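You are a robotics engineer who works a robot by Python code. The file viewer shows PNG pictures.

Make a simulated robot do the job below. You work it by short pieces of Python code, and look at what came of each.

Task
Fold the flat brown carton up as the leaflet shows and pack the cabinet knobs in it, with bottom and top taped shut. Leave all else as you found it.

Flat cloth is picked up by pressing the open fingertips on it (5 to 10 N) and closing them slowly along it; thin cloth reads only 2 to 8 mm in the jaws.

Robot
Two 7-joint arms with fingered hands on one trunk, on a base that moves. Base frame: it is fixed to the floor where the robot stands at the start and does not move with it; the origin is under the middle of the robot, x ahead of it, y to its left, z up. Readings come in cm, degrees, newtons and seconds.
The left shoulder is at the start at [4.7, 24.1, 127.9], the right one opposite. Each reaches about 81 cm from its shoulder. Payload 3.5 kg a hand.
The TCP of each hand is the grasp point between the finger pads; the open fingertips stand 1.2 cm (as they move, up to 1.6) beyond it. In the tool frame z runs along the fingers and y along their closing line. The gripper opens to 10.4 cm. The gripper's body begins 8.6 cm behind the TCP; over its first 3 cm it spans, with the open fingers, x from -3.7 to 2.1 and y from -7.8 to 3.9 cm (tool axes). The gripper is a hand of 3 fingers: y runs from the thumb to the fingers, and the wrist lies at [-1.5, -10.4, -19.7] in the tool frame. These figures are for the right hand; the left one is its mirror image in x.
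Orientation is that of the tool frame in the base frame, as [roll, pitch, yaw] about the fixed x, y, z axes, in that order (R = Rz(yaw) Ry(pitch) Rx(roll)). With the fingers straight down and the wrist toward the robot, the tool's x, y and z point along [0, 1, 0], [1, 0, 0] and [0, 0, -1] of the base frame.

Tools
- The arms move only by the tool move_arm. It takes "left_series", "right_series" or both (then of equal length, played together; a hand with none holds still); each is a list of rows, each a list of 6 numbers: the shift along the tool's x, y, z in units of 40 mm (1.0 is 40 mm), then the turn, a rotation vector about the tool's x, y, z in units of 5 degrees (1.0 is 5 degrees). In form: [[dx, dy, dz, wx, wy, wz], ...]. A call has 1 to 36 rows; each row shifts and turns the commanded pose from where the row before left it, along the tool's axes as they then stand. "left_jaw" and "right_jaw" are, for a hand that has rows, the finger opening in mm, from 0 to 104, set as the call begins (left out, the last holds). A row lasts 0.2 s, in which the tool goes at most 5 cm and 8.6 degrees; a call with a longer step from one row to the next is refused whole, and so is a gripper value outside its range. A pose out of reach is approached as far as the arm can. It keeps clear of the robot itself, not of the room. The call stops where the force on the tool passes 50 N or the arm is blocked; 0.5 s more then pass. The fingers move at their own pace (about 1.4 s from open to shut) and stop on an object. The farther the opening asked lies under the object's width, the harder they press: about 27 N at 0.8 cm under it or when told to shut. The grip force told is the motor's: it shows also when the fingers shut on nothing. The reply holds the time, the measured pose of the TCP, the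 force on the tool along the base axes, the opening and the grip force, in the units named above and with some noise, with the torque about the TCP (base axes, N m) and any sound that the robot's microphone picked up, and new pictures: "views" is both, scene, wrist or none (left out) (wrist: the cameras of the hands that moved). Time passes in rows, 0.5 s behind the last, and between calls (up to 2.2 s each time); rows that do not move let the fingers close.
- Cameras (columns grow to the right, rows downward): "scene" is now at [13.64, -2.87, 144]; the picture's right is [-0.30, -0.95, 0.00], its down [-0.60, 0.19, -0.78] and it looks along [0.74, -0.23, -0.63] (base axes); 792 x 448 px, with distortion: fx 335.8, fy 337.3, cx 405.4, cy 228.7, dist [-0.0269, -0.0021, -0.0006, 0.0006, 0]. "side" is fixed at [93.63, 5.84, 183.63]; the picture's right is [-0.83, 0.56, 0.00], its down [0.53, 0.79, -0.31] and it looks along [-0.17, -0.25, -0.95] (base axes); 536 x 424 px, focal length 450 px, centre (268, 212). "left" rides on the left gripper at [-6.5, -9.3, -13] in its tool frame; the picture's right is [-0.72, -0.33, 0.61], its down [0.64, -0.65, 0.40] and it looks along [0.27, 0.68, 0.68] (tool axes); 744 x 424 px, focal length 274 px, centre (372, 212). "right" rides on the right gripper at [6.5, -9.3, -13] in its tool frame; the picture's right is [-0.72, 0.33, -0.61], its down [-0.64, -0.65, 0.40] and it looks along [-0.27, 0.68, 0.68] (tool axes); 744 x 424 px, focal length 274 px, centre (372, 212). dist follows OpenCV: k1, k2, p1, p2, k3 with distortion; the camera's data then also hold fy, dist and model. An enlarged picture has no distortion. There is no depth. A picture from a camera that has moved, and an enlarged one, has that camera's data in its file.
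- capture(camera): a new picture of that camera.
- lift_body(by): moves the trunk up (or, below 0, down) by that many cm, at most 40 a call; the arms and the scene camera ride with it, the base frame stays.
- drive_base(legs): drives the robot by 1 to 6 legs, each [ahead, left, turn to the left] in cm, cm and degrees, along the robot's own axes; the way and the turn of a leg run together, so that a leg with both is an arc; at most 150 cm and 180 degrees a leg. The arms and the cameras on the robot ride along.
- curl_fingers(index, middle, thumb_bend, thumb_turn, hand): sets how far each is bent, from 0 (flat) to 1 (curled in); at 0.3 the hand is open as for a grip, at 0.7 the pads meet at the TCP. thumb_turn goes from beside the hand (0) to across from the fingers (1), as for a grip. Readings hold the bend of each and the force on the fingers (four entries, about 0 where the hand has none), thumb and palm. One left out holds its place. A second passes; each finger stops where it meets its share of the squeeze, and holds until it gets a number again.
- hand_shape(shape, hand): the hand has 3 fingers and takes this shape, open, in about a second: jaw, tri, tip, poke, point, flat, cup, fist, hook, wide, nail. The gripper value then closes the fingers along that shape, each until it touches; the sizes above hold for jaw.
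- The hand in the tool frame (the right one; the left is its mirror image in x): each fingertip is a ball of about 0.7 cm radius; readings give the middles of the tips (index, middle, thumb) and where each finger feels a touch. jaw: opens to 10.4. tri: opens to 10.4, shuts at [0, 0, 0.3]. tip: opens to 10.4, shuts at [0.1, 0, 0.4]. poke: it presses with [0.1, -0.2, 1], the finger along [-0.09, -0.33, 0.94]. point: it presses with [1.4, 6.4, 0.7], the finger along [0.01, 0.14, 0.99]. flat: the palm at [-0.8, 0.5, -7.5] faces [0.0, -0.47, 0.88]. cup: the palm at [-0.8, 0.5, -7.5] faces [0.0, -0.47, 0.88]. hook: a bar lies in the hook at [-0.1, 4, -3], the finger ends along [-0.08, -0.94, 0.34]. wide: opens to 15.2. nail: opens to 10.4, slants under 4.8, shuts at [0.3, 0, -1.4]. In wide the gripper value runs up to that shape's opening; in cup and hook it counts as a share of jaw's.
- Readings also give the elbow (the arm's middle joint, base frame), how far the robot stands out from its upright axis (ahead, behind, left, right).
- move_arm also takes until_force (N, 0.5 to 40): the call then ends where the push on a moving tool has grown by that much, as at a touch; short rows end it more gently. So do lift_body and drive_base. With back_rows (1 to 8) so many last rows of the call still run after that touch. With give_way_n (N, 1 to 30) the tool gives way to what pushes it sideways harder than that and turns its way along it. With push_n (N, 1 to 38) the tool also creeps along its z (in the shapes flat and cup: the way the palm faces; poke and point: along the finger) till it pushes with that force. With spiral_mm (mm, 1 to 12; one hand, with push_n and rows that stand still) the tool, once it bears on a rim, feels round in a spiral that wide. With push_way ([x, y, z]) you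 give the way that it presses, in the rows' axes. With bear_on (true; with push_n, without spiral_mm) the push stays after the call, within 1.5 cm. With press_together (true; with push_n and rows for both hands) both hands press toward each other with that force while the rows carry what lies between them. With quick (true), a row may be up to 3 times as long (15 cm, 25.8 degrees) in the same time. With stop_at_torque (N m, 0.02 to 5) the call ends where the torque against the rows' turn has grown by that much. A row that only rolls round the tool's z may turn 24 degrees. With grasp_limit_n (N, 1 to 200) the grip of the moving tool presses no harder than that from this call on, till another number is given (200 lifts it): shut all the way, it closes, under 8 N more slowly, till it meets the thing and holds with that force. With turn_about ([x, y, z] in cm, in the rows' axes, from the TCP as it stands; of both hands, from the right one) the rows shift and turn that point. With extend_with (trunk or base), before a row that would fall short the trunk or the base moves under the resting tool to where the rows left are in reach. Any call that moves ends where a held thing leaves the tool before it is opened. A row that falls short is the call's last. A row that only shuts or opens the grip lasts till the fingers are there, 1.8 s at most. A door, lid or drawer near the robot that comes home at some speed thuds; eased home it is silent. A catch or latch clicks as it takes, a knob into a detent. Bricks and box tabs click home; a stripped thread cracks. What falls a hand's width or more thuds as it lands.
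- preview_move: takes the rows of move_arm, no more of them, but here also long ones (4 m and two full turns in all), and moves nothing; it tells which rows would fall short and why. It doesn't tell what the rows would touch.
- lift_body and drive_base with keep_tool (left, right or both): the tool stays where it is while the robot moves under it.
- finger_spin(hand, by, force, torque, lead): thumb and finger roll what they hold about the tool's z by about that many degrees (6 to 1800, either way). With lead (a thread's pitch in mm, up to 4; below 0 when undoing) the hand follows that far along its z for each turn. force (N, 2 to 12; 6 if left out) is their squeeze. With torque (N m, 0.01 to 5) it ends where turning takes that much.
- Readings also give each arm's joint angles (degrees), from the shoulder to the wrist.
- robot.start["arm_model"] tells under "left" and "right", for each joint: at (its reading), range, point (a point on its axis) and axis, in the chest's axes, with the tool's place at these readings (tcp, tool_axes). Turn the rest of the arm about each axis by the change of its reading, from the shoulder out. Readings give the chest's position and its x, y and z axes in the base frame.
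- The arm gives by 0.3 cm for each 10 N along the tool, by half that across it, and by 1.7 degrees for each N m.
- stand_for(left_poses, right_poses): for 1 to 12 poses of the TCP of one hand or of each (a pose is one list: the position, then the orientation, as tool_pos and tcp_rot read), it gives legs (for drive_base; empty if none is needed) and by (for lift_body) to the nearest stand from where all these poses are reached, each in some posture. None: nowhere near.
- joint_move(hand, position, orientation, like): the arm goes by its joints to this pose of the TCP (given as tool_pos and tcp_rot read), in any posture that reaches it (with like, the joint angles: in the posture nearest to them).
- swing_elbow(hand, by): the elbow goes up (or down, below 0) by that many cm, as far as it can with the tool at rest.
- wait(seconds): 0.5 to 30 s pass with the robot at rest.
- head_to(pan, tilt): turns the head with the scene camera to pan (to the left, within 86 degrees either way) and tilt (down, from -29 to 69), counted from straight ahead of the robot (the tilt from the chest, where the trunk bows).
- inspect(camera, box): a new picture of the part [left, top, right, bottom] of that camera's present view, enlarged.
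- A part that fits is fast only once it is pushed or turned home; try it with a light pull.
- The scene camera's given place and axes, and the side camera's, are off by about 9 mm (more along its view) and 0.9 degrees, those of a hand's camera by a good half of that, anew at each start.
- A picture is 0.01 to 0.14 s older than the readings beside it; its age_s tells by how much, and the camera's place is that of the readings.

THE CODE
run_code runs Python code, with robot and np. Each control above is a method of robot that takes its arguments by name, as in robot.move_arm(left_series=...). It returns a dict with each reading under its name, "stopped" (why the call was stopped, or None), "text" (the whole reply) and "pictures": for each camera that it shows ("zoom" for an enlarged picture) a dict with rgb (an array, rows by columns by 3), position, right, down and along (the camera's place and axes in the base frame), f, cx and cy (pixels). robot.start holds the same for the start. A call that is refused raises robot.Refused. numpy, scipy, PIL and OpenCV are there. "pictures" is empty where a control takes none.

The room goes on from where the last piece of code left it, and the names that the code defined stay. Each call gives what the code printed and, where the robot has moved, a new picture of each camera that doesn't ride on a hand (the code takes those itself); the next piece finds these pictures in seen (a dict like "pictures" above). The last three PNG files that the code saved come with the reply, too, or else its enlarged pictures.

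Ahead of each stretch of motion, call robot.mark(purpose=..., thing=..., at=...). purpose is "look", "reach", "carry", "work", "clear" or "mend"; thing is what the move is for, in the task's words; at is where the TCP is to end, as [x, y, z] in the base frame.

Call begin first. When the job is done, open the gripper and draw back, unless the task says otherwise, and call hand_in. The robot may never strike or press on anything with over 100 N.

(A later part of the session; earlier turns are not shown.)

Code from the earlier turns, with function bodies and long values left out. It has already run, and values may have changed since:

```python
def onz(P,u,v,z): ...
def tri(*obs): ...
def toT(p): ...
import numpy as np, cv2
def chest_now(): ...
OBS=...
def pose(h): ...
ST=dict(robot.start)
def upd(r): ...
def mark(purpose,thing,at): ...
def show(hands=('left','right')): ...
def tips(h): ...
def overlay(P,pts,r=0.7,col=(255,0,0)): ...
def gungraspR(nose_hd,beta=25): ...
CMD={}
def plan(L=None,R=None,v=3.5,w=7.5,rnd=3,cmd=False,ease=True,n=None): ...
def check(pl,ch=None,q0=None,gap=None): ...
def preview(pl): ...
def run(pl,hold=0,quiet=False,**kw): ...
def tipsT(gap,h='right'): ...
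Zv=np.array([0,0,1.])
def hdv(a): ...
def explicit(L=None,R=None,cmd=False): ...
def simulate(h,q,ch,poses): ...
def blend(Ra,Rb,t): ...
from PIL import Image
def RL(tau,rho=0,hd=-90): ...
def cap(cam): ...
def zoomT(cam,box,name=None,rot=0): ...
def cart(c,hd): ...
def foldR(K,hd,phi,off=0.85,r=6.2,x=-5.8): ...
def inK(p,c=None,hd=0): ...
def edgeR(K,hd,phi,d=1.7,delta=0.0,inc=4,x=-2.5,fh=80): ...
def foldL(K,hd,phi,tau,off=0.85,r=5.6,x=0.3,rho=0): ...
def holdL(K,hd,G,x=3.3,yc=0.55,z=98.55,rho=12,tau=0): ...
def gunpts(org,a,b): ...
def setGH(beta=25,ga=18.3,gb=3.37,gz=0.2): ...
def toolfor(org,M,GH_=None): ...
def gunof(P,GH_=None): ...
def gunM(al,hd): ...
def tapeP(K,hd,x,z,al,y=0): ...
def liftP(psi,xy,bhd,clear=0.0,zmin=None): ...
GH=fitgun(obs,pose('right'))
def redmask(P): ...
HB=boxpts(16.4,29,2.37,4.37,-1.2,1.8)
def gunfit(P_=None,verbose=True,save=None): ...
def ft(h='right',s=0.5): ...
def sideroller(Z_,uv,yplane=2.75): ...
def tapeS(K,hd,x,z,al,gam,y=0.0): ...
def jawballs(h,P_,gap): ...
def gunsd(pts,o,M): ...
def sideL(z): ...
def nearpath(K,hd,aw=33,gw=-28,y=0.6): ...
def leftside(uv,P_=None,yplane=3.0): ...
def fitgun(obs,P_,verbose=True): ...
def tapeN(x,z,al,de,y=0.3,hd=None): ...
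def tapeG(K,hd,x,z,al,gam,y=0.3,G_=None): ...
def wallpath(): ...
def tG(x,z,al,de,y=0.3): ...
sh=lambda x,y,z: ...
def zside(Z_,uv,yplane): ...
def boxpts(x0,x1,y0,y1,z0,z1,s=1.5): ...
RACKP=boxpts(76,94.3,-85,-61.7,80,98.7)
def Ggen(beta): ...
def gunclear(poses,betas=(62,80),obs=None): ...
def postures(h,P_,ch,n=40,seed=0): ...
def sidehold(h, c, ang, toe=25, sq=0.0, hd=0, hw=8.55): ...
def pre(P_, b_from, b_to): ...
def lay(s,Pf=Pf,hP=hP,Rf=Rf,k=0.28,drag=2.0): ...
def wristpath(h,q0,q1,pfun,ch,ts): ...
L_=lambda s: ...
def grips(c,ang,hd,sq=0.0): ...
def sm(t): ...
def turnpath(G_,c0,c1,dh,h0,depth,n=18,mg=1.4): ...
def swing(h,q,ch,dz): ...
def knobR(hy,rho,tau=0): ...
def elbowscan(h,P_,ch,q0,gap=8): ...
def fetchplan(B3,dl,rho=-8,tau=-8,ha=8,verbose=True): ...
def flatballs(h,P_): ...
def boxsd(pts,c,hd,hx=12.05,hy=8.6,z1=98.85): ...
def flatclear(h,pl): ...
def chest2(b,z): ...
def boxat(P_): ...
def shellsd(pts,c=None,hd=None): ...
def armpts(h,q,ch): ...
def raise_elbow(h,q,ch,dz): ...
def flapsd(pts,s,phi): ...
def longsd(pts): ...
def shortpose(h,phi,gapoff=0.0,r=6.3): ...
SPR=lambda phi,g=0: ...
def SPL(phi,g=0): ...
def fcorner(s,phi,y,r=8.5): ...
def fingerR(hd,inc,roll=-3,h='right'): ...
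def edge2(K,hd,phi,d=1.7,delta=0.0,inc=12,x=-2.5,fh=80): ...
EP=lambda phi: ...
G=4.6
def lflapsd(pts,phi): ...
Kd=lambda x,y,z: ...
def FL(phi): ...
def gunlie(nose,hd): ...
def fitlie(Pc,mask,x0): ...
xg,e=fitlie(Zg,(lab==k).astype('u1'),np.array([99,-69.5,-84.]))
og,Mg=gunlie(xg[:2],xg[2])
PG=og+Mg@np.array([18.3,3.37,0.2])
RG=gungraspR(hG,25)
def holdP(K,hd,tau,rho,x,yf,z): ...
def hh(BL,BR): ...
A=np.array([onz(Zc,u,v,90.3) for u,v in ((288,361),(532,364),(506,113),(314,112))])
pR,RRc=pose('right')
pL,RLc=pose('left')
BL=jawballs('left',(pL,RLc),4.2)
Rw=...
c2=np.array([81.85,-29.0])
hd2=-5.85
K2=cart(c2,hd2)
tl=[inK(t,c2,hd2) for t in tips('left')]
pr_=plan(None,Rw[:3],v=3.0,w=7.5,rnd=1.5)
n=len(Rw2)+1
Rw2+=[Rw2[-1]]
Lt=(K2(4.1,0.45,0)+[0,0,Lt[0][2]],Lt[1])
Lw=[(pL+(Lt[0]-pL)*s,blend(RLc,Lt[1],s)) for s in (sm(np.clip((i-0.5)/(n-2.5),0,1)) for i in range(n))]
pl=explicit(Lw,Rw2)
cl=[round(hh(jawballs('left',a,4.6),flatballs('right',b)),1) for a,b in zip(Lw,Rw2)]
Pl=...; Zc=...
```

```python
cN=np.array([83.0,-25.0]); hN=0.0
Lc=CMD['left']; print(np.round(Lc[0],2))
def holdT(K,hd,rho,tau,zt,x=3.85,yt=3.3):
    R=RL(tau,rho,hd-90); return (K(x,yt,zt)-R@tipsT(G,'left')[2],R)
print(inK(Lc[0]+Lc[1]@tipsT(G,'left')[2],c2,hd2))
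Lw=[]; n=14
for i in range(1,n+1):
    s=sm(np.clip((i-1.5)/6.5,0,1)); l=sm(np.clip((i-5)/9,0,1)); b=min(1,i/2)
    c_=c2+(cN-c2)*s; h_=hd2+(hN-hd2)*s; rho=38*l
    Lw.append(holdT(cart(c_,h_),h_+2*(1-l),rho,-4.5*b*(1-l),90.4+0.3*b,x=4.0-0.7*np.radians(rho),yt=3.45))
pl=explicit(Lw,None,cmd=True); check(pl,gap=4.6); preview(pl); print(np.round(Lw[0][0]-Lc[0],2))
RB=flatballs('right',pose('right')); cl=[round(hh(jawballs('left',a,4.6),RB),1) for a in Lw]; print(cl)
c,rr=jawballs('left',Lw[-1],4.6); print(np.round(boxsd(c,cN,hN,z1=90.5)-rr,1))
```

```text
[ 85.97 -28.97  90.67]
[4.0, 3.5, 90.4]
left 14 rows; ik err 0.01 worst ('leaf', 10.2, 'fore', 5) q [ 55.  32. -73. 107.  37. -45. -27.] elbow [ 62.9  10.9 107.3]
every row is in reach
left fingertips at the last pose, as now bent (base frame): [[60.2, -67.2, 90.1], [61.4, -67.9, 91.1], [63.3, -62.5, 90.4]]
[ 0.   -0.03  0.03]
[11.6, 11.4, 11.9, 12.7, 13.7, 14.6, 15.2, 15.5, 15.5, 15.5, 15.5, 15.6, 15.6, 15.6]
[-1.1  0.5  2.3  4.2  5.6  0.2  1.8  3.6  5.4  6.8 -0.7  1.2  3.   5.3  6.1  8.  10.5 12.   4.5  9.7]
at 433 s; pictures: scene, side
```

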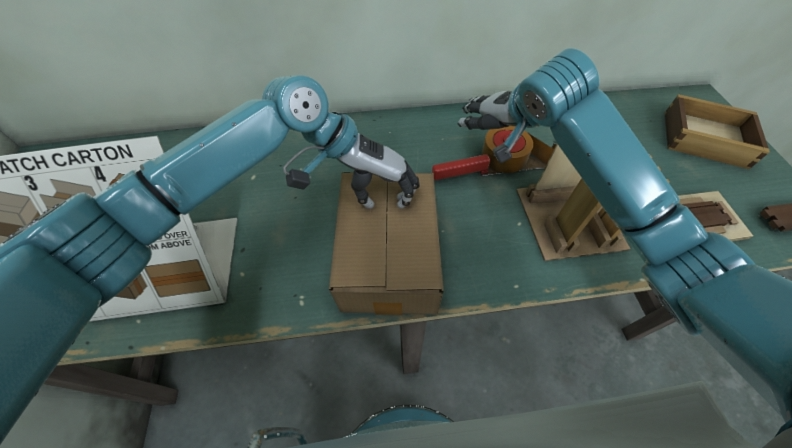

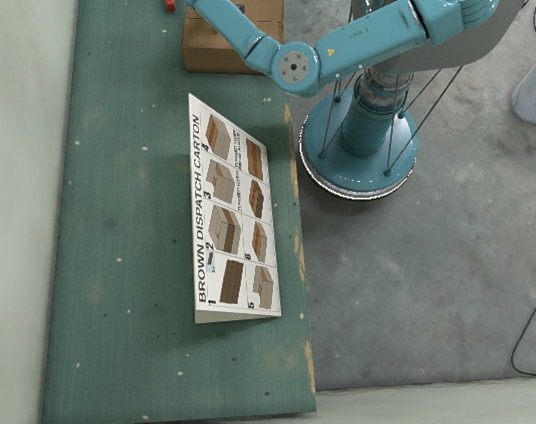

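```python
mark('work','carton (slide it square, hold the top flaps)',Lw[-1][0])
r=run(pl)
mark('reach','tape gun',PG)
upd(robot.hand_shape(shape='jaw',hand='right')); show(('left',))
print([inK(t,cN,hN) for t in tips('left')])
Zc=zoomT('scene',[280,120,480,330],'c.png'); Pr=cap('right'); overlay(Pr,np.r_[og+HB[::7]@Mg.T,[og+Mg@np.array([10.2,5.95,-3.2]),og+Mg@np.array([0,0,-2.8])]],0.06).save('a.png'); Zd=zoomT('side',[150,0,300,110],'b.png')
```

```text
t 435.9 stopped: None base [ 36.7 -27.3   0.1] chest z 124.33
left p [ 86.1  -25.25  91.73] z [ 0.63 -0.04 -0.78] y [-0.02 -1.    0.03] F [-3.2 -4.9 17.5] M [-0.25 -0.08 -0.08] gap 4.49 grip 0.8
   q [ 54.  33. -72. 108.  37. -44. -28.] elbow [ 63.   11.  107.3] ff [9.6, 0.0, 0.0, 0.0, 6.4, 0.0] ('table', 12.6, 'fing')
  > left joints allow a turn about the tool's z of: [220.0, -80.0]
  > stops so far: 1, the hardest at 54 N
  > left_touch: [[-0.83, 3.68, 1.12], -, [-0.03, -2.82, 1.13]]
t 436.8 stopped: None base [ 36.7 -27.3   0.1] chest z 124.33
left p [ 86.1  -25.24  91.73] z [ 0.63 -0.04 -0.78] y [-0.02 -1.    0.03] F [-3.7 -4.4 16.7] M [-0.25  0.01 -0.05] gap 4.49 grip 0.2
   q [ 54.  33. -72. 108.  37. -44. -28.] elbow [ 63.   11.  107.3] ff [9.8, 0.1, 0.0, 0.0, 6.3, 0.1] ('table', 12.6, 'fing')
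  > stops so far: 1, the hardest at 54 N
  > left_touch: [[-0.82, 3.75, 1.18], -, [0.01, -2.89, 1.18]]
[[2.9, -3.6, 91.2], [4.1, -3.1, 92.2], [3.5, 2.3, 91.7]]
at 437 s; pictures: scene, side, c.png, a.png, b.png
```

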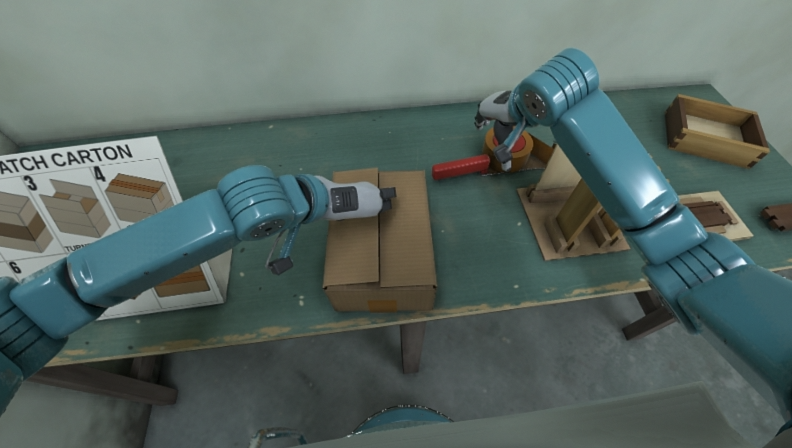

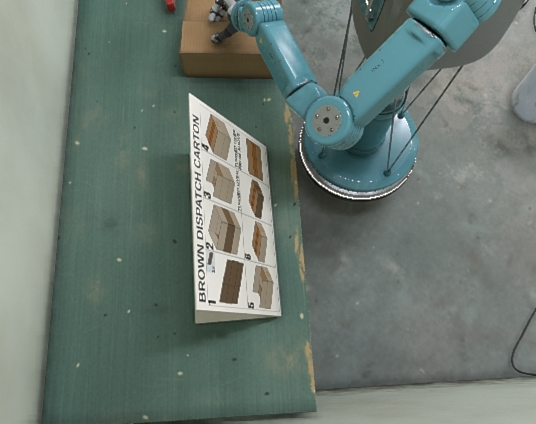

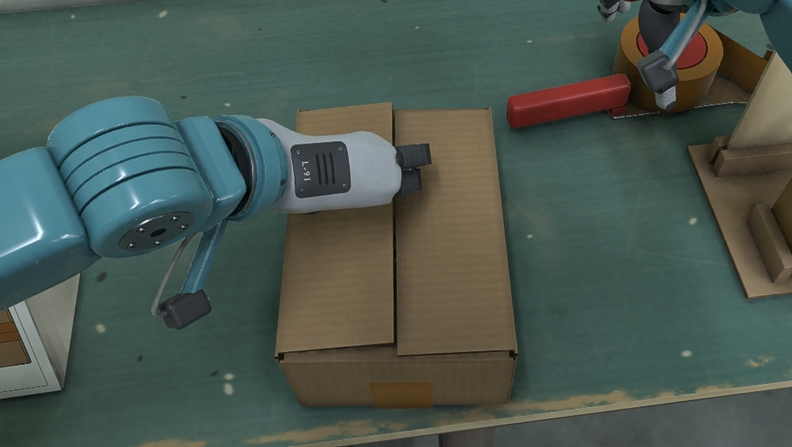

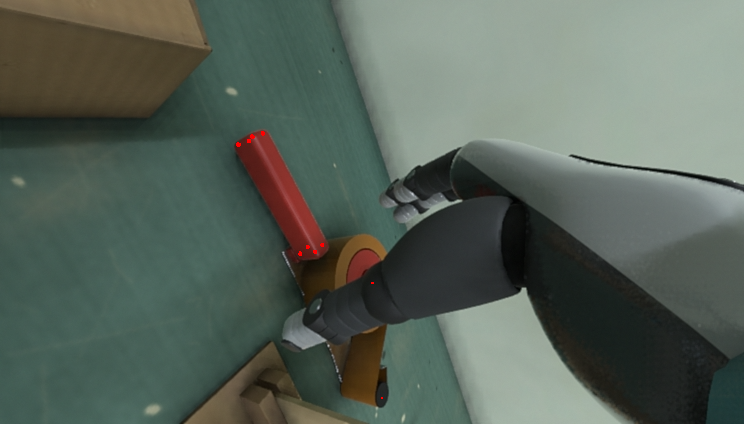

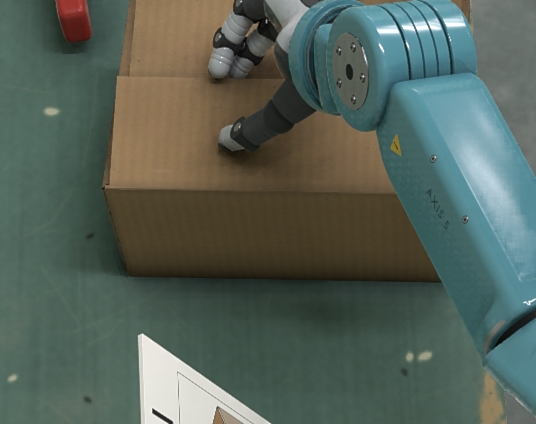

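```python
A=np.array([onz(Zc,u,v,90.3) for u,v in ((276,358),(518,354),(492,108),(297,111))]); print(np.round(A,1),np.round(A.mean(0),2), np.degrees(np.arctan2(*((A[2]+A[3]-A[0]-A[1])[[1,0]]))))
print('far right corner',np.round(tri((Zc,492,108),(Pr,212,48))[0],1),np.round(onz(Pr,212,48,90.3),1),np.round(onz(Pr,150,117,80.1),1),'side',np.round([onz(Zd,104,187,90.3),onz(Zd,128,275,80.1),onz(Zd,440,281,80.1)],1))
m=redmask(Pr).astype('u1'); m[:,:200]=0; m[:,335:]=0; m[262:]=0; n,lab,st,ce=cv2.connectedComponentsWithStats(m); k=1+np.argmax(st[1:,4])
print(fitlie(Pr,(lab==k).astype('u1'),xg),xg)
print(np.round(onz(Pr,382,390,86.0),1))
```

```text
[[ 71.3 -18.3  90.3]
 [ 69.3 -35.6  90.3]
 [ 93.  -37.6  90.3]
 [ 95.  -20.2  90.3]] [ 82.17 -27.93  90.3 ] -4.699879545211355
far right corner [ 93.4 -37.6  90.2] [ 93.6 -37.5  90.3] [ 93.6 -37.7  80.1] side [[ 95.4 -20.4  90.3]
 [ 95.6 -20.5  80.1]
 [ 72.4 -18.6  80.1]]
(array([ 98.7 , -70.16, -84.26]), np.float64(1.625382325256651)) [ 99.12 -70.03 -82.85]
[ 99.5 -69.4  86. ]
at 437 s; pictures: none, as the robot has not moved
```

```python
c2=np.array([82.45,-27.9]); hd2=-4.7; K2=cart(c2,hd2); Kd=lambda x,y,z: K2(x,y,z-8.4)
print([inK(t,c2,hd2) for t in tips('left')]); Lc=CMD['left']; print(inK(Lc[0]+Lc[1]@tipsT(G,'left')[2],c2,hd2))
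Lt=holdT(K2,hd2,36,2,90.6,x=0.6,yt=3.0)
Lw=[(Lc[0]+(Lt[0]-Lc[0])*s+Zv*0.25*np.sin(np.pi*s),blend(Lc[1],Lt[1],s)) for s in (0.1,0.3,0.55,0.8,0.95,1)]
pl=explicit(Lw,None,cmd=True); check(pl,gap=4.6)
mark('mend','long top flaps (hold astride the seam)',Lt[0])
r=run(pl); print([inK(t,c2,hd2) for t in tips('left')])
Zc=zoomT('scene',[280,120,480,330],'c.png'); Zd=zoomT('side',[150,0,300,110],'b.png')
```

```text
[[3.5, -0.4, 91.2], [4.7, 0.2, 92.2], [3.6, 5.5, 91.7]]
[3.6, 6.7, 90.7]
left 6 rows; ik err 0.01 worst ('table', 11.9, 'fing', 0) q [ 54.  30. -73. 110.  38. -46. -28.] elbow [ 62.9   9.8 106.4]
t 438.5 stopped: None base [ 36.7 -27.3   0.1] chest z 124.46
left p [ 83.04 -27.89  91.57] z [ 0.6  -0.1  -0.79] y [-0.09 -0.99  0.05] F [ 5.9  4.4 14.9] M [-0.03 -0.12  0.06] gap 4.45 grip 0.4
   q [ 53.  31. -73. 111.  38. -45. -29.] elbow [ 63.   10.4 106.7] ff [10.2, 0.0, 0.0, 0.0, 4.9, 0.0] ('table', 12.8, 'fing')
  > left joints allow a turn about the tool's z of: [220.0, -70.0]
  > stops so far: 1, the hardest at 54 N
  > left_touch: [[-0.68, 2.68, 1.12], -, [0.37, -3.82, 1.23]]
[[0.4, -2.5, 91.2], [1.7, -2.8, 92.1], [1.3, 3.4, 91.5]]
at 439 s; pictures: scene, side, c.png, b.png
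```

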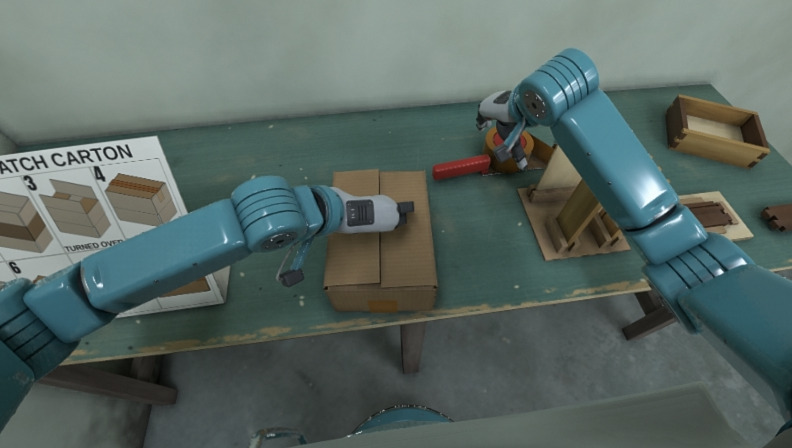

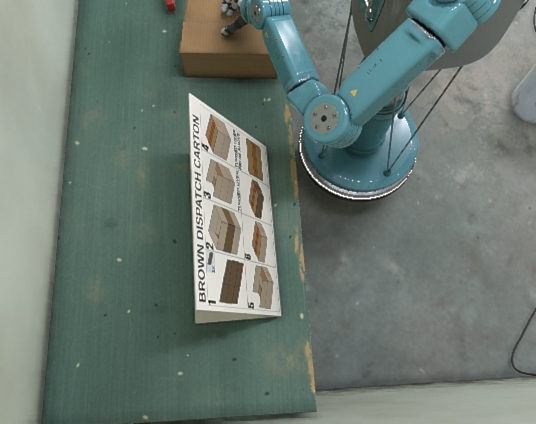

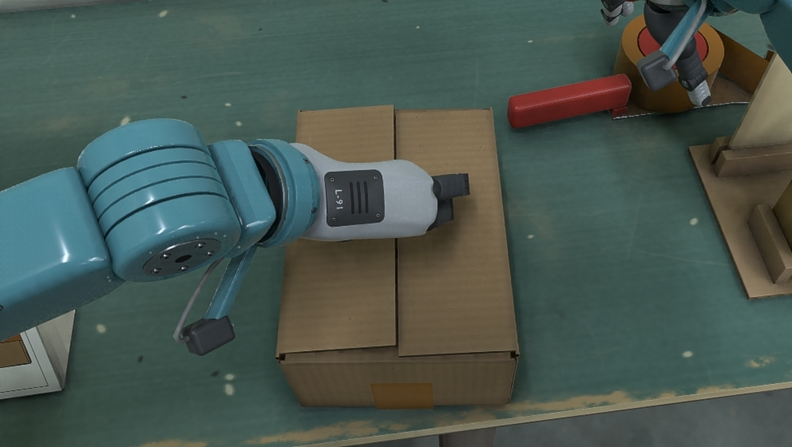

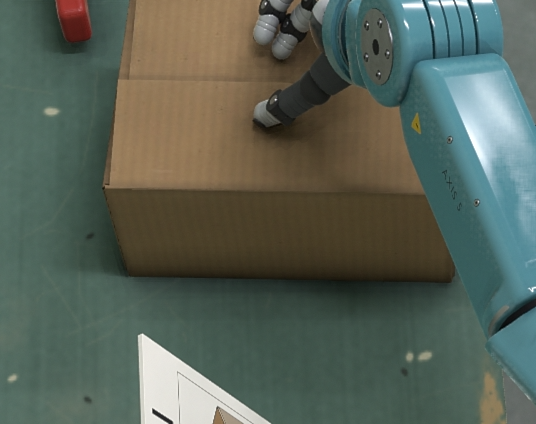

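```python
ch=chest_now(); qR=np.array(ST['right_joint angles'],float); pR,RRc=pose('right')
hG=-83.7; RG=gungraspR(hG,25); PG=np.array([100.2,-51.55,83.0]); GH_old=GH
def cartpts(K,z1=90.5): return np.array([K(x,y,z) for x in np.arange(-12,12.1,1.5) for y in np.arange(-8.5,8.6,1.7) for z in (z1,)]+[K(12.05,y,z) for y in np.arange(-8.5,8.6,1.7) for z in np.arange(80.5,90.5,1.5)]+[K(x,s*8.55,z) for x in np.arange(-12,12.1,1.5) for s in (-1,1) for z in np.arange(80.5,90.5,1.5)])
CP=cartpts(K2); BL=jawballs('left',pose('left'),4.6)
GH=setGH(25,18.3)
def roll(psi):
    t=psi/90; return liftP(psi,(100.2+2.2*sm(t),-51.55+9*t**1.5),hG+90-11*sm(t),clear=1.8*sm(np.clip((psi-65)/25,0,1)))
down=[(PG+[0,1.2,7],RG),(PG,RG)]
print(np.round(roll(0)[0],2),np.round(roll(0)[1]-RG,3).max())
def rep(name,poses,q,Gs=None,gap=2,chh=None):
    chh=chh or ch; q2,inf=simulate('right',q,chh,poses); o={}
    o['hands']=round(min(hh(BL,jawballs('right',P_,gap)) for P_ in poses),1)
    o['hand-carton']=round(min(float((boxsd(c,c2,hd2,z1=90.5)-r_).min()) for c,r_ in (jawballs('right',P_,gap) for P_ in poses)),1)
    if Gs is not None:
        o['gun-left']=round(min(float((gunsd(BL[0],*g)-BL[1]).min()) for g in Gs),1); o['gun-rack']=round(min(float(gunsd(RACKP,*g).min()) for g in Gs),1); o['gun-carton']=round(min(float(gunsd(CP,*g).min()) for g in Gs),1)
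    print(name,np.round(q2),inf,o); return q2
p1=plan(None,down,v=2.4,w=6,rnd=2); q=rep('down',list(zip(*p1['right'][2:])),qR,gap=6)
RP=[roll(p) for p in np.linspace(0,90,16)[1:]]; q=rep('roll',RP,q,[gunof(P_,GH) for P_ in RP])
GH=GH_old
def seg(a,b,n): return [tuple(np.array(a)+(np.array(b)-np.array(a))*t) for t in np.linspace(0,1,n+1)[1:]]
T0=tapeS(K2,hd2,14.6,85,96.5,0); A_=[(RP[-1][0]+(T0[0]-RP[-1][0])*t,blend(RP[-1][1],T0[1],t)) for t in np.linspace(0,1,8)]; q=rep('to wall',A_,q,[gunof(P_,GH) for P_ in A_])
for name,S in (('wind',seg((14.6,85,96.5,0),(13.2,85,96.5,29),6)),('up',seg((13.2,85,96.5,29),(13.2,89.5,96.5,26),4)),('pivot',seg((13.2,89.5,96.5,26),(13.0,90.8,55,24),10)),('top',seg((12,91.7,55,21),(5,91.7,55,21),6))):
    q=rep(name,[tapeS(K2,hd2,*s) for s in S],q,[(K2(s[0],0,s[1]),gunM(s[2],hd2)) for s in S])
```

```text
[100.2  -51.55  83.  ] 0.0
down [ 46.  13. -37.  64.  -3. -64.  18.] {'step': 8, 'margin': 32, 'err': 0.0, 'min6': 64, 'worst': ('table', 4.4, 'fing')} {'hands': 8.2, 'hand-carton': 2.1}
roll [ 45.   8.   6.  67.  60. -65.  15.] {'step': 7, 'margin': 31, 'err': 0.0, 'min6': 65, 'worst': ('rack', 3.3, 'fore')} {'hands': 9.4, 'hand-carton': 4.5, 'gun-left': 16.2, 'gun-rack': 2.8, 'gun-carton': 4.6}
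to wall [ 47.  -3.  -5.  72.  41. -61.  30.] {'step': 3, 'margin': 20, 'err': 0.0, 'min6': 61, 'worst': ('rack', 3.3, 'fore')} {'hands': 17.0, 'hand-carton': 12.4, 'gun-left': 12.5, 'gun-rack': 18.2, 'gun-carton': 1.2}
wind [ 59.  -3.  -4.  57.  40. -80.  48.] {'step': 4, 'margin': 20, 'err': 0.0, 'min6': 64, 'worst': ('rack', 11.7, 'fore')} {'hands': 17.4, 'hand-carton': 12.3, 'gun-left': 11.3, 'gun-rack': 30.3, 'gun-carton': -0.2}
up [ 61.  -3.  -4.  63.  40. -83.  51.] {'step': 2, 'margin': 20, 'err': 0.0, 'min6': 81, 'worst': ('rack', 13.4, 'fore')} {'hands': 18.5, 'hand-carton': 13.2, 'gun-left': 9.7, 'gun-rack': 30.3, 'gun-carton': -0.2}
pivot [ 21.   0. -13. 121.  32. -62.  38.] {'step': 9, 'margin': 20, 'err': 0.0, 'min6': 62, 'worst': ('rack', 13.1, 'upper')} {'hands': 7.4, 'hand-carton': 16.0, 'gun-left': 7.8, 'gun-rack': 30.3, 'gun-carton': -0.3}
top [  8.  -0. -17. 138.  25. -64.  39.] {'step': 5, 'margin': 6, 'err': 0.0, 'min6': 61, 'worst': ('rack', 17.3, 'fore')} {'hands': 4.0, 'hand-carton': 16.8, 'gun-left': 1.1, 'gun-rack': 30.4, 'gun-carton': -0.1}
at 439 s; pictures: none, as the robot has not moved
```

```python
Lc=CMD['left']; Lt=holdT(K2,hd2,36,5.5,90.4,x=1.4,yt=3.35)
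pl=plan([Lt],down,v=2.2,w=6,rnd=2,cmd='left'); check(pl,gap=5.5)
print([round(float((gunsd(c,*gunlie((98.8,-70.1),hG))-r_).min()),1) for c,r_ in (jawballs('right',P_,max(5.2,10.4-1.4*i)) for i,P_ in enumerate(zip(*pl['right'][2:])))])
mark('reach','tape gun',PG)
r=run(pl,right_jaw=52)
print([inK(t,c2,hd2) for t in tips('left')])
Pr=cap('right'); og,Mg=gunlie((98.8,-70.1),hG); overlay(Pr,og+HB[::7]@Mg.T,0.04).save('a.png'); Zc=zoomT('scene',[280,120,540,330],'c.png')
print(np.round((tips('right')-og)@Mg,2))
```

```text
left 8 rows; ik err 0.0 worst ('table', 12.0, 'fing', 0) q [ 53.  32. -73. 108.  41. -41. -30.] elbow [ 62.5  10.5 106.5]
right 8 rows; ik err 0.0 worst ('table', 4.4, 'fing', 7) q [ 46.  13. -37.  64.  -3. -64.  18.] elbow [ 63.2 -56.3 103. ]
[7.8, 6.5, 5.3, 4.0, 2.4, 1.2, 0.9, 0.7]
t 440.6 stopped: None base [ 36.7 -27.3   0.1] chest z 124.4
left p [ 83.38 -27.68  91.61] z [ 0.59 -0.14 -0.79] y [-0.09 -0.99  0.1 ] F [-5.5  4.2 16.2] M [ 0.32 -0.07  0.13] gap 4.45 grip 0.5
   q [ 53.  32. -73. 110.  40. -41. -30.] elbow [ 62.4  10.8 106.7] ff [4.5, 0.0, 0.0, 0.0, 11.2, 0.0] ('table', 12.8, 'fing')
right p [100.19 -51.79  83.08] z [ 0.05 -0.43 -0.9 ] y [0.99 0.11 0.  ] F [0.5 0.3 0.3] M [0.   0.   0.02] gap 5.22 grip 0.1
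   q [ 45.  13. -36.  64.  -4. -64.  18.] elbow [ 63.4 -56.6 102.7] ff [0.1, 0.0, 0.0, 0.1, 0.0, 0.1] ('table', 4.5, 'fing')
  > left joints allow a turn about the tool's z of: [230.0, -70.0]
  > right joints allow a turn about the tool's z of: [50.0, -60.0]
  > stops so far: 1, the hardest at 54 N
  > left_touch: [[-0.91, 2.71, 1.26], -, [0.17, -3.53, 1.2]]
[[0.6, -2.3, 91.4], [2.0, -2.5, 92.2], [1.6, 3.5, 91.4]]
[[18.39  6.69  0.72]
 [16.87  6.77 -0.05]
 [17.96 -0.05  0.34]]
at 441 s; pictures: scene, side, a.png, c.png
```

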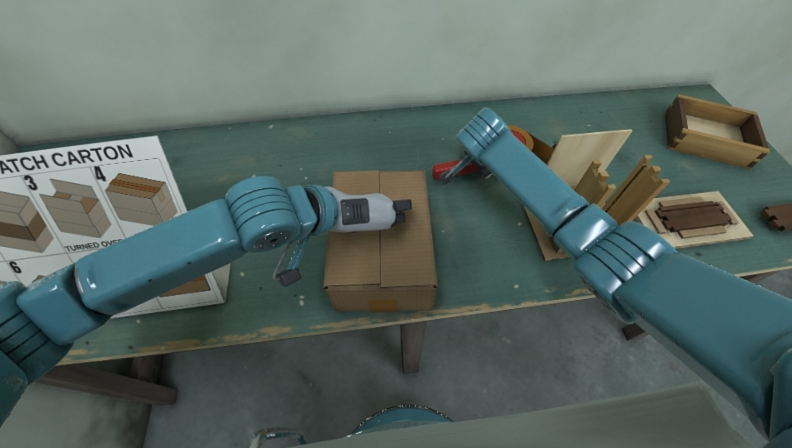

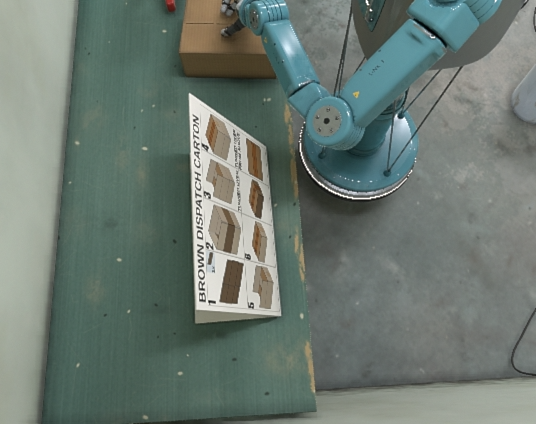

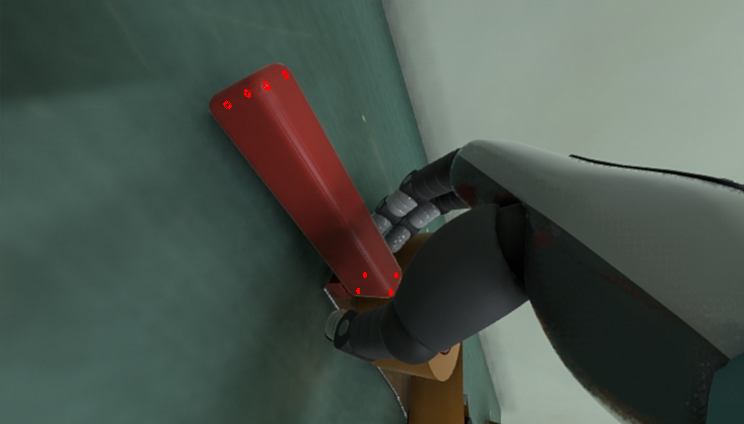

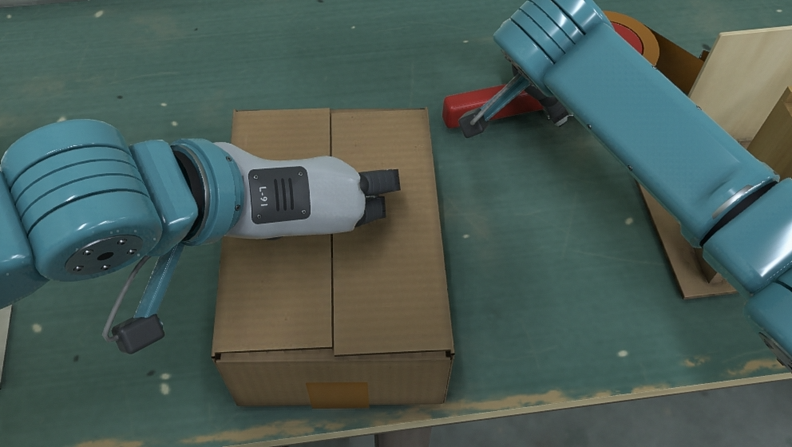

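```python
pR,RRc=pose('right'); pn=pR+Mg[:,0]*0.5
r=run(explicit(None,[(pn,RRc)]*5),right_jaw=0,grasp_limit_n=200)
GN=gunfit(save='a.png'); o,M=gunof(pose('right'),GN); print('nose',np.round(o,1),np.round(M,2)); print(np.round((tips('right')-o)@M,2))
```

```text
t 442.1 stopped: None base [ 36.7 -27.3   0.1] chest z 124.4
right p [100.17 -51.3   83.27] z [ 0.05 -0.43 -0.9 ] y [0.99 0.11 0.  ] F [ 1.1  0.4 -0.1] M [ 0.02 -0.01  0.  ] gap 2.53 grip 0.1
   q [ 46.  13. -37.  64.  -4. -65.  18.] elbow [ 63.3 -56.2 102.9] ff [0.0, 0.8, 0.0, 0.1, 0.0, 0.0] ('table', 4.5, 'fing')
  > right joints allow a turn about the tool's z of: [50.0, -60.0]
  > stops so far: 1, the hardest at 54 N
  > left_touch: [[-0.9, 2.8, 1.23], -, [0.14, -3.61, 1.18]]
  > right_touch: [-, [-1.08, 1.39, 0.42], -]
gunfit [-0.03 -0.14  0.6   0.77  3.34 -2.19] rms 3.75 roller [8.7, -44.3, 82.1] alpha 16.2 zg [-0.03  0.05 -1.  ]
nose [ 99.2 -70.2  82.1] [[-0.13  0.99 -0.03]
 [ 0.99  0.14  0.05]
 [ 0.05 -0.02 -1.  ]]
[[18.88  5.44  0.3 ]
 [17.28  5.3  -0.5 ]
 [18.55  1.56  0.01]]
at 442 s; pictures: scene, side, a.png
```

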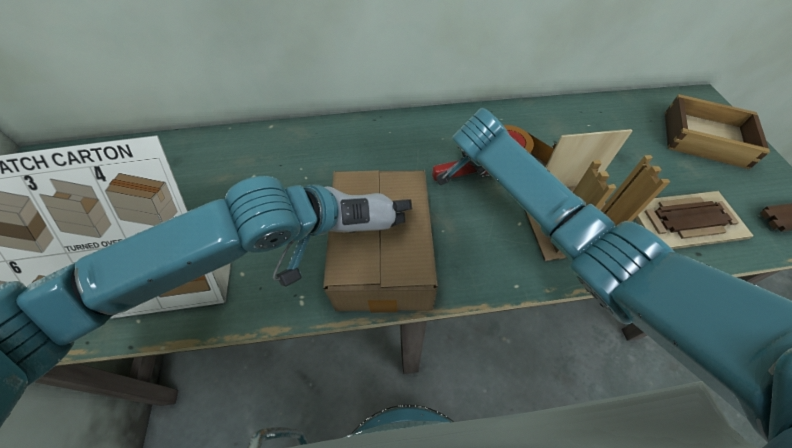

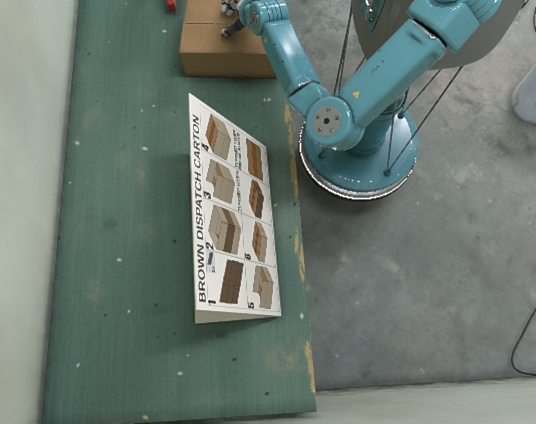

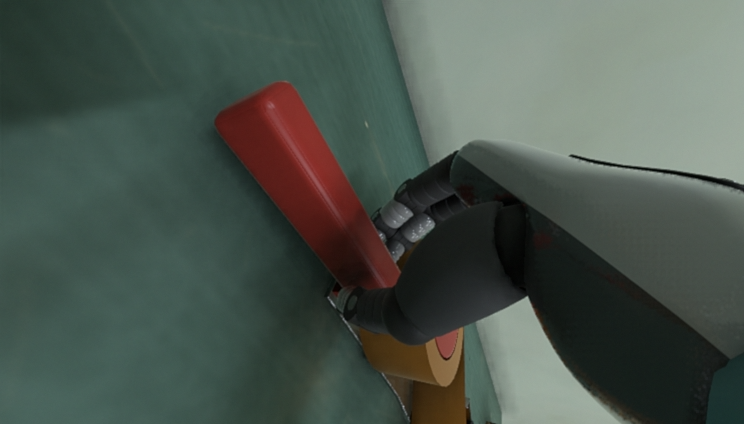

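```python
pR,RRc=pose('right')
r=run(explicit(None,[(pR+[0,0,-0.2],RRc)]*5),right_jaw=0)
print(np.round((tips('right')-og)@Mg,2)); Image.fromarray(cap('right')['rgb']).save('a.png')
```

```text
t 443.8 stopped: None base [ 36.7 -27.3   0.1] chest z 124.41
right p [100.16 -51.27  83.14] z [ 0.05 -0.43 -0.9 ] y [0.99 0.1  0.01] F [-2.   0.4  3.8] M [ 0.03 -0.07 -0.01] gap 2.0 grip 27.1
   q [ 46.  13. -37.  64.  -4. -64.  18.] elbow [ 63.3 -56.2 102.9] ff [15.7, 8.8, 0.0, 0.0, 25.3, 0.0] ('table', 4.5, 'fing')
  > right joints allow a turn about the tool's z of: [50.0, -60.0]
  > stops so far: 1, the hardest at 54 N
  > left_touch: [[-0.95, 2.8, 1.22], -, [0.16, -3.62, 1.12]]
  > right_touch: [[0.69, 1.51, 0.34], [-0.98, 1.55, 0.33], [0.02, -0.67, 0.23]]
[[19.1   5.35  0.66]
 [17.49  5.41 -0.17]
 [18.53  2.25  0.38]]
at 444 s; pictures: scene, side, a.png
```

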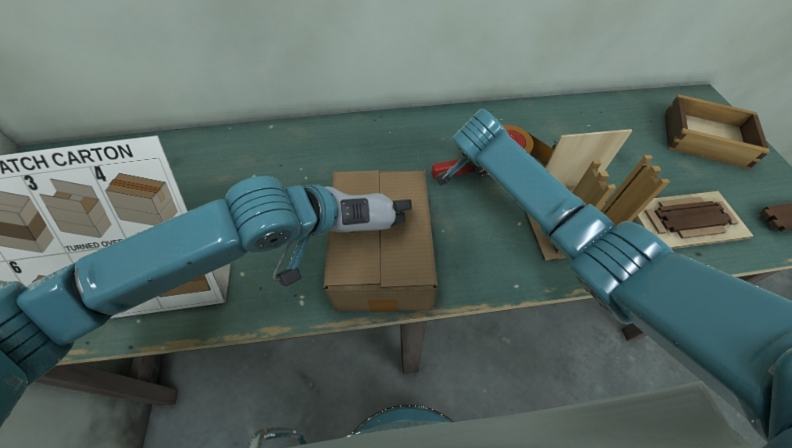

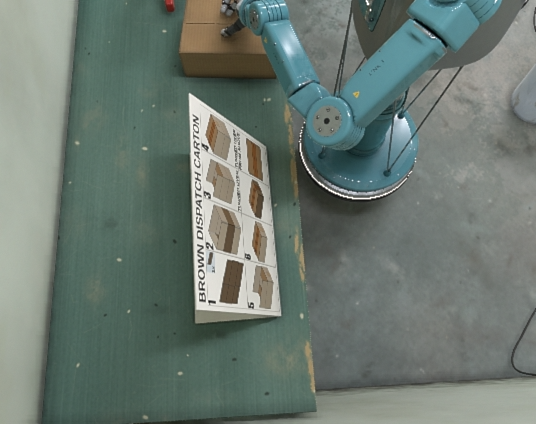

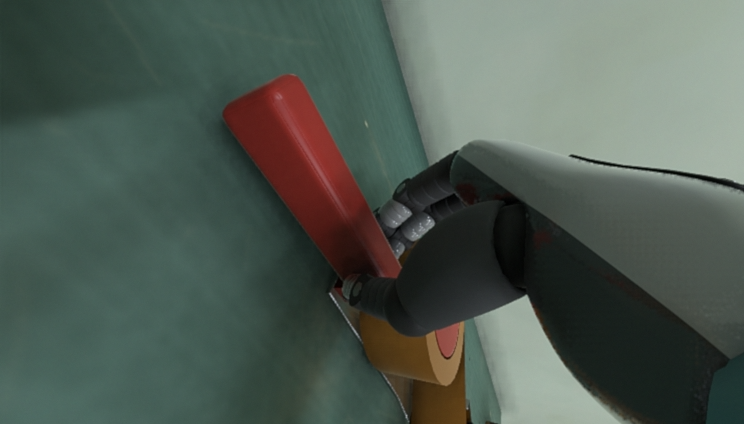

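```python
GH=setGH(25,18.8,2.95,0.1); GA=18.8
def roll(psi):
    t=psi/90; return liftP(psi,(100.2+2.2*sm(t),-51.27+9*t**1.5),hG+90-11*sm(t),clear=0.05+2.2*sm(np.clip((psi-68)/22,0,1)))
RP=[roll(p) for p in (2,6,11,17,23,29,35,41,47,53,59,65,71,77,82,86)]
T0=tapeS(K2,hd2,15.6,85,95,0)
A_=[(RP[-1][0]+(T0[0]-RP[-1][0])*t+np.array([1.2,0,0.3])*np.sin(np.pi*t),blend(RP[-1][1],T0[1],t)) for t in (0.14,0.3,0.47,0.64,0.8,0.92,0.98,1)]
BL=jawballs('left',pose('left'),4.6); W_=RP+A_
rep('roll',W_,np.array(ST['right_joint angles'],float),[gunof(P_,GH) for P_ in W_]); pl=explicit(None,W_); preview(pl)
print(np.round(np.linalg.norm(np.diff(pl['right'][2],axis=0),axis=1),1),np.round(RP[0][0]-pose('right')[0],2))
```

```text
roll [ 48.  -4.  -2.  68.  45. -61.  31.] {'step': 6, 'margin': 19, 'err': 0.01, 'min6': 61, 'worst': ('rack', 4.4, 'fore')} {'hands': 8.8, 'hand-carton': 2.7, 'gun-left': 13.7, 'gun-rack': 3.2, 'gun-carton': 2.7}
every row is in reach
right fingertips at the last pose, as now bent (base frame): [[75.9, -78.2, 103.4], [75.5, -78.7, 101.9], [73.1, -76.6, 103.2]]
[1.4 1.7 2.  1.9 1.8 1.7 1.6 1.5 1.3 1.2 1.  1.  1.3 1.1 0.7 2.  2.2 2.3 2.3 2.2 1.7 0.8 0.3] [0.04 0.03 0.71]
at 444 s; pictures: scene, side
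```

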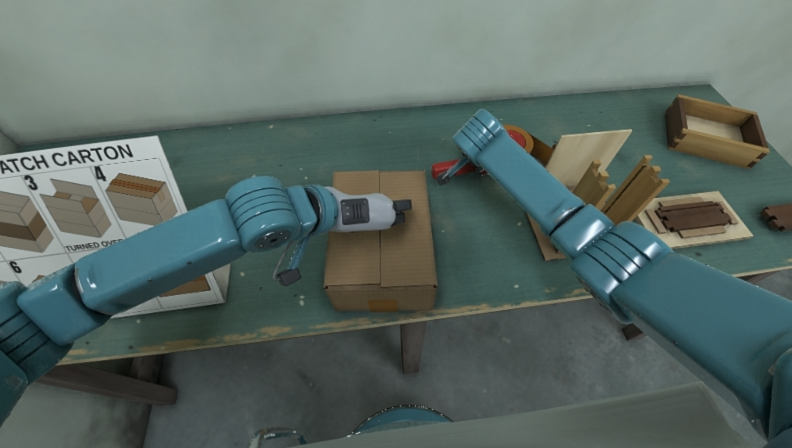

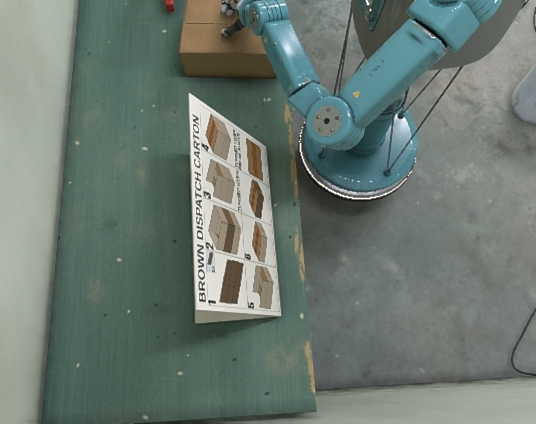

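```python
c1=c2; hd1=hd2; K1=K2; u_=hdv(hd2); v_=hdv(hd2+90)
mark('carry','tape gun (to the far end wall of the carton)',T0[0])
r=run(pl)
GN=gunfit(save='a.png'); print(np.round(GN[0],2),np.round(GN[1],2)); o,M=gunof(pose('right'),GN); print('TCP in gun',np.round((pose('right')[0]-o)@M,2))
Zc=zoomT('scene',[280,20,540,260]); overlay(Zc,[o+M@np.array(g_) for g_ in ((0,0,-2.8),(0,0,3.15),(10.2,5.95,-3.2),(29,3.37,0.3))],0.2).save('c.png')
Zd=zoomT('side',[120,0,270,110]); overlay(Zd,[o+M@np.array(g_) for g_ in ((0,0,-2.8),(0,0,3.15),(10.2,5.95,3.2))],0.2).save('b.png')
```

```text
t 448.9 stopped: None base [ 36.7 -27.3   0.1] chest z 124.42
right p [103.11 -29.4  103.18] z [ 0.04  0.91 -0.42] y [ 0.99 -0.08 -0.09] F [ 0.1  0.2 -4.4] M [-0.02  0.09  0.01] gap 2.01 grip 27.0
   q [ 52.  11. -28.  67.  62. -47.  43.] elbow [ 65.8 -55.5 105.7] ff [16.2, 9.1, 0.1, 0.0, 24.7, 0.0] ('rack', 8.3, 'fore')
  > right joints allow a turn about the tool's z of: [70.0, -50.0]
  > stops so far: 1, the hardest at 54 N
  > left_touch: [[-0.96, 2.81, 1.2], -, [0.23, -3.59, 1.18]]
  > right_touch: [[0.53, 1.51, 0.3], [-1.16, 1.35, 0.27], [0.09, -0.78, 0.25]]
gunfit [-0.17 -0.06  0.02 -1.46  1.81  2.92] rms 0.72 roller [15.0, 0.7, 85.3] alpha 97.2 zg [0.13 0.99 0.02]
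[-16.41  -4.06   8.19] [[ 0.89 -0.05  0.45]
 [ 0.03  1.    0.05]
 [-0.45 -0.02  0.89]]
TCP in gun [18.47  3.42  0.26]
at 449 s; pictures: scene, side, a.png, c.png, b.png
```

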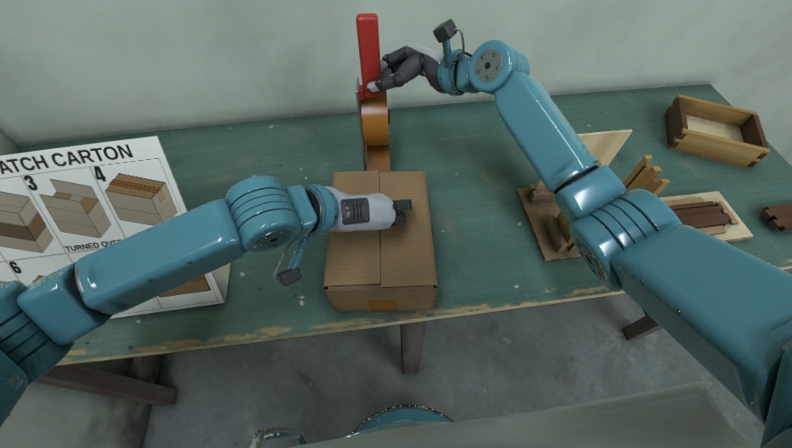

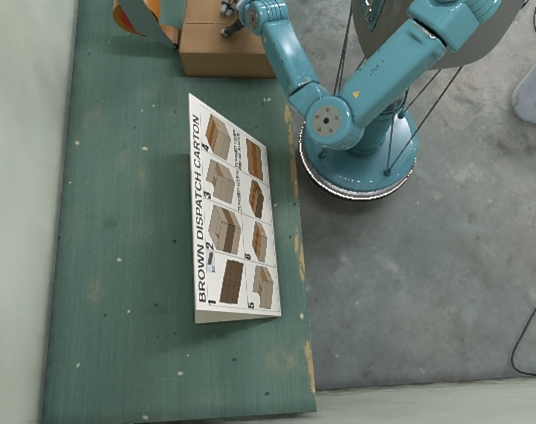

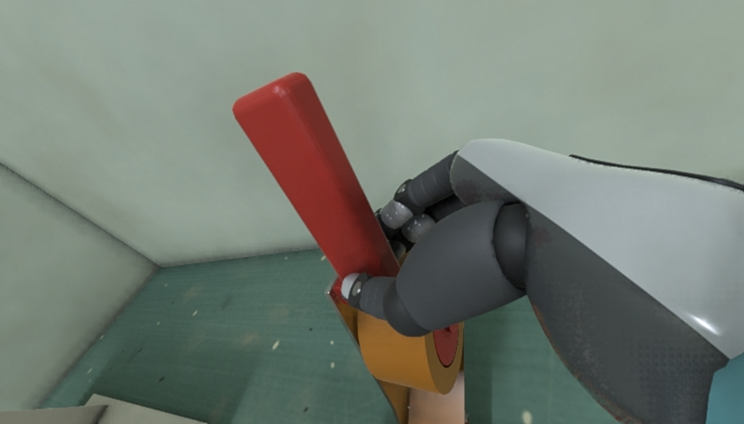

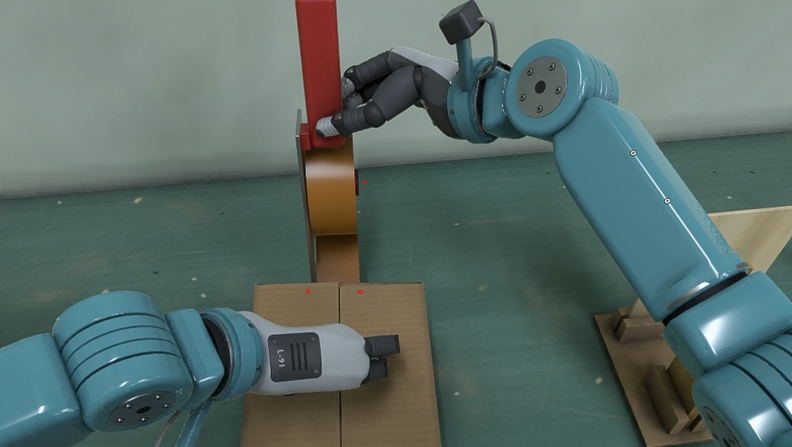

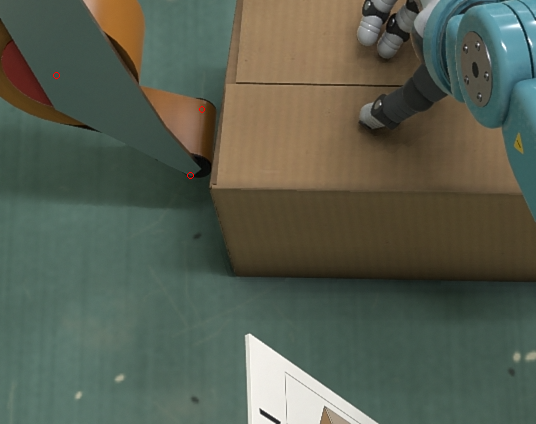

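```python
def tp(S,cmd=True,**kw):
    pl=explicit(None,[tapeS(K2,hd2,*s) for s in S],cmd=cmd); r=run(pl,**kw); return r
mark('work','top seam (tape: far end wall)',tapeS(K2,hd2,13.0,85,96.5,20)[0])
S=[(15.1,85,95.3,0),(14.5,85,95.6,1),(13.9,85,96,4),(13.4,85,96.3,8),(13.0,85,96.5,12),(12.9,85,96.5,16),(12.8,85,96.5,19),(12.8,85,96.5,19),(12.8,85,96.5,19)]
r=tp(S); print(r.get('heard'), np.round(toT(np.array(r['right_mean force'])),1) if False else r['right_mean force']); show(('left',))
GN=gunfit(save='a.png'); Zd=zoomT('side',[120,0,270,110],'b.png')
```

```text
t 451.2 stopped: None base [ 36.7 -27.3   0.1] chest z 124.42
right p [100.92 -29.22 102.96] z [-0.11  0.92 -0.38] y [ 0.9  -0.07 -0.42] F [ 1.  -0.5 -3.9] M [-0.03 -0.37 -0.04] gap 1.97 grip 27.1
   q [ 56.  11. -28.  65.  63. -62.  59.] elbow [ 67.2 -55.5 107.4] ff [13.8, 13.9, 0.0, 0.0, 25.2, 0.0] ('rack', 9.2, 'fore')
  > right joints allow a turn about the tool's z of: [50.0, -60.0]
  > stops so far: 1, the hardest at 54 N
  > left_touch: [[-0.79, 2.87, 1.16], -, [0.18, -3.53, 1.08]]
  > right_touch: [[0.35, 1.12, 0.27], [-1.08, 1.71, 0.29], [-0.5, -0.87, 0.23]]
None [1.55, -1.23, -4.0]
t 451.2 stopped: None base [ 36.7 -27.3   0.1] chest z 124.42
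left p [ 83.42 -27.77  91.65] z [ 0.59 -0.13 -0.79] y [-0.09 -0.99  0.1 ] F [-5.1  4.1 16.1] M [ 0.3  -0.06  0.1 ] gap 4.46 grip 0.5
   q [ 53.  32. -73. 110.  40. -41. -30.] elbow [ 62.7  10.7 106.4] ff [4.7, 0.1, 0.0, 0.1, 11.4, 0.0] ('table', 12.9, 'fing')
  > right joints allow a turn about the tool's z of: [50.0, -60.0]
  > stops so far: 1, the hardest at 54 N
  > left_touch: [[-0.79, 2.87, 1.16], -, [0.18, -3.53, 1.08]]
  > right_touch: [[0.35, 1.12, 0.27], [-1.08, 1.71, 0.29], [-0.5, -0.87, 0.23]]
gunfit [ -0.62   0.04  -0.04  -3.47   0.44 -20.11] rms 0.54 roller [13.3, -0.2, 84.5] alpha 95.4 zg [-0.01  1.    0.03]
at 451 s; pictures: scene, side, a.png, b.png
```

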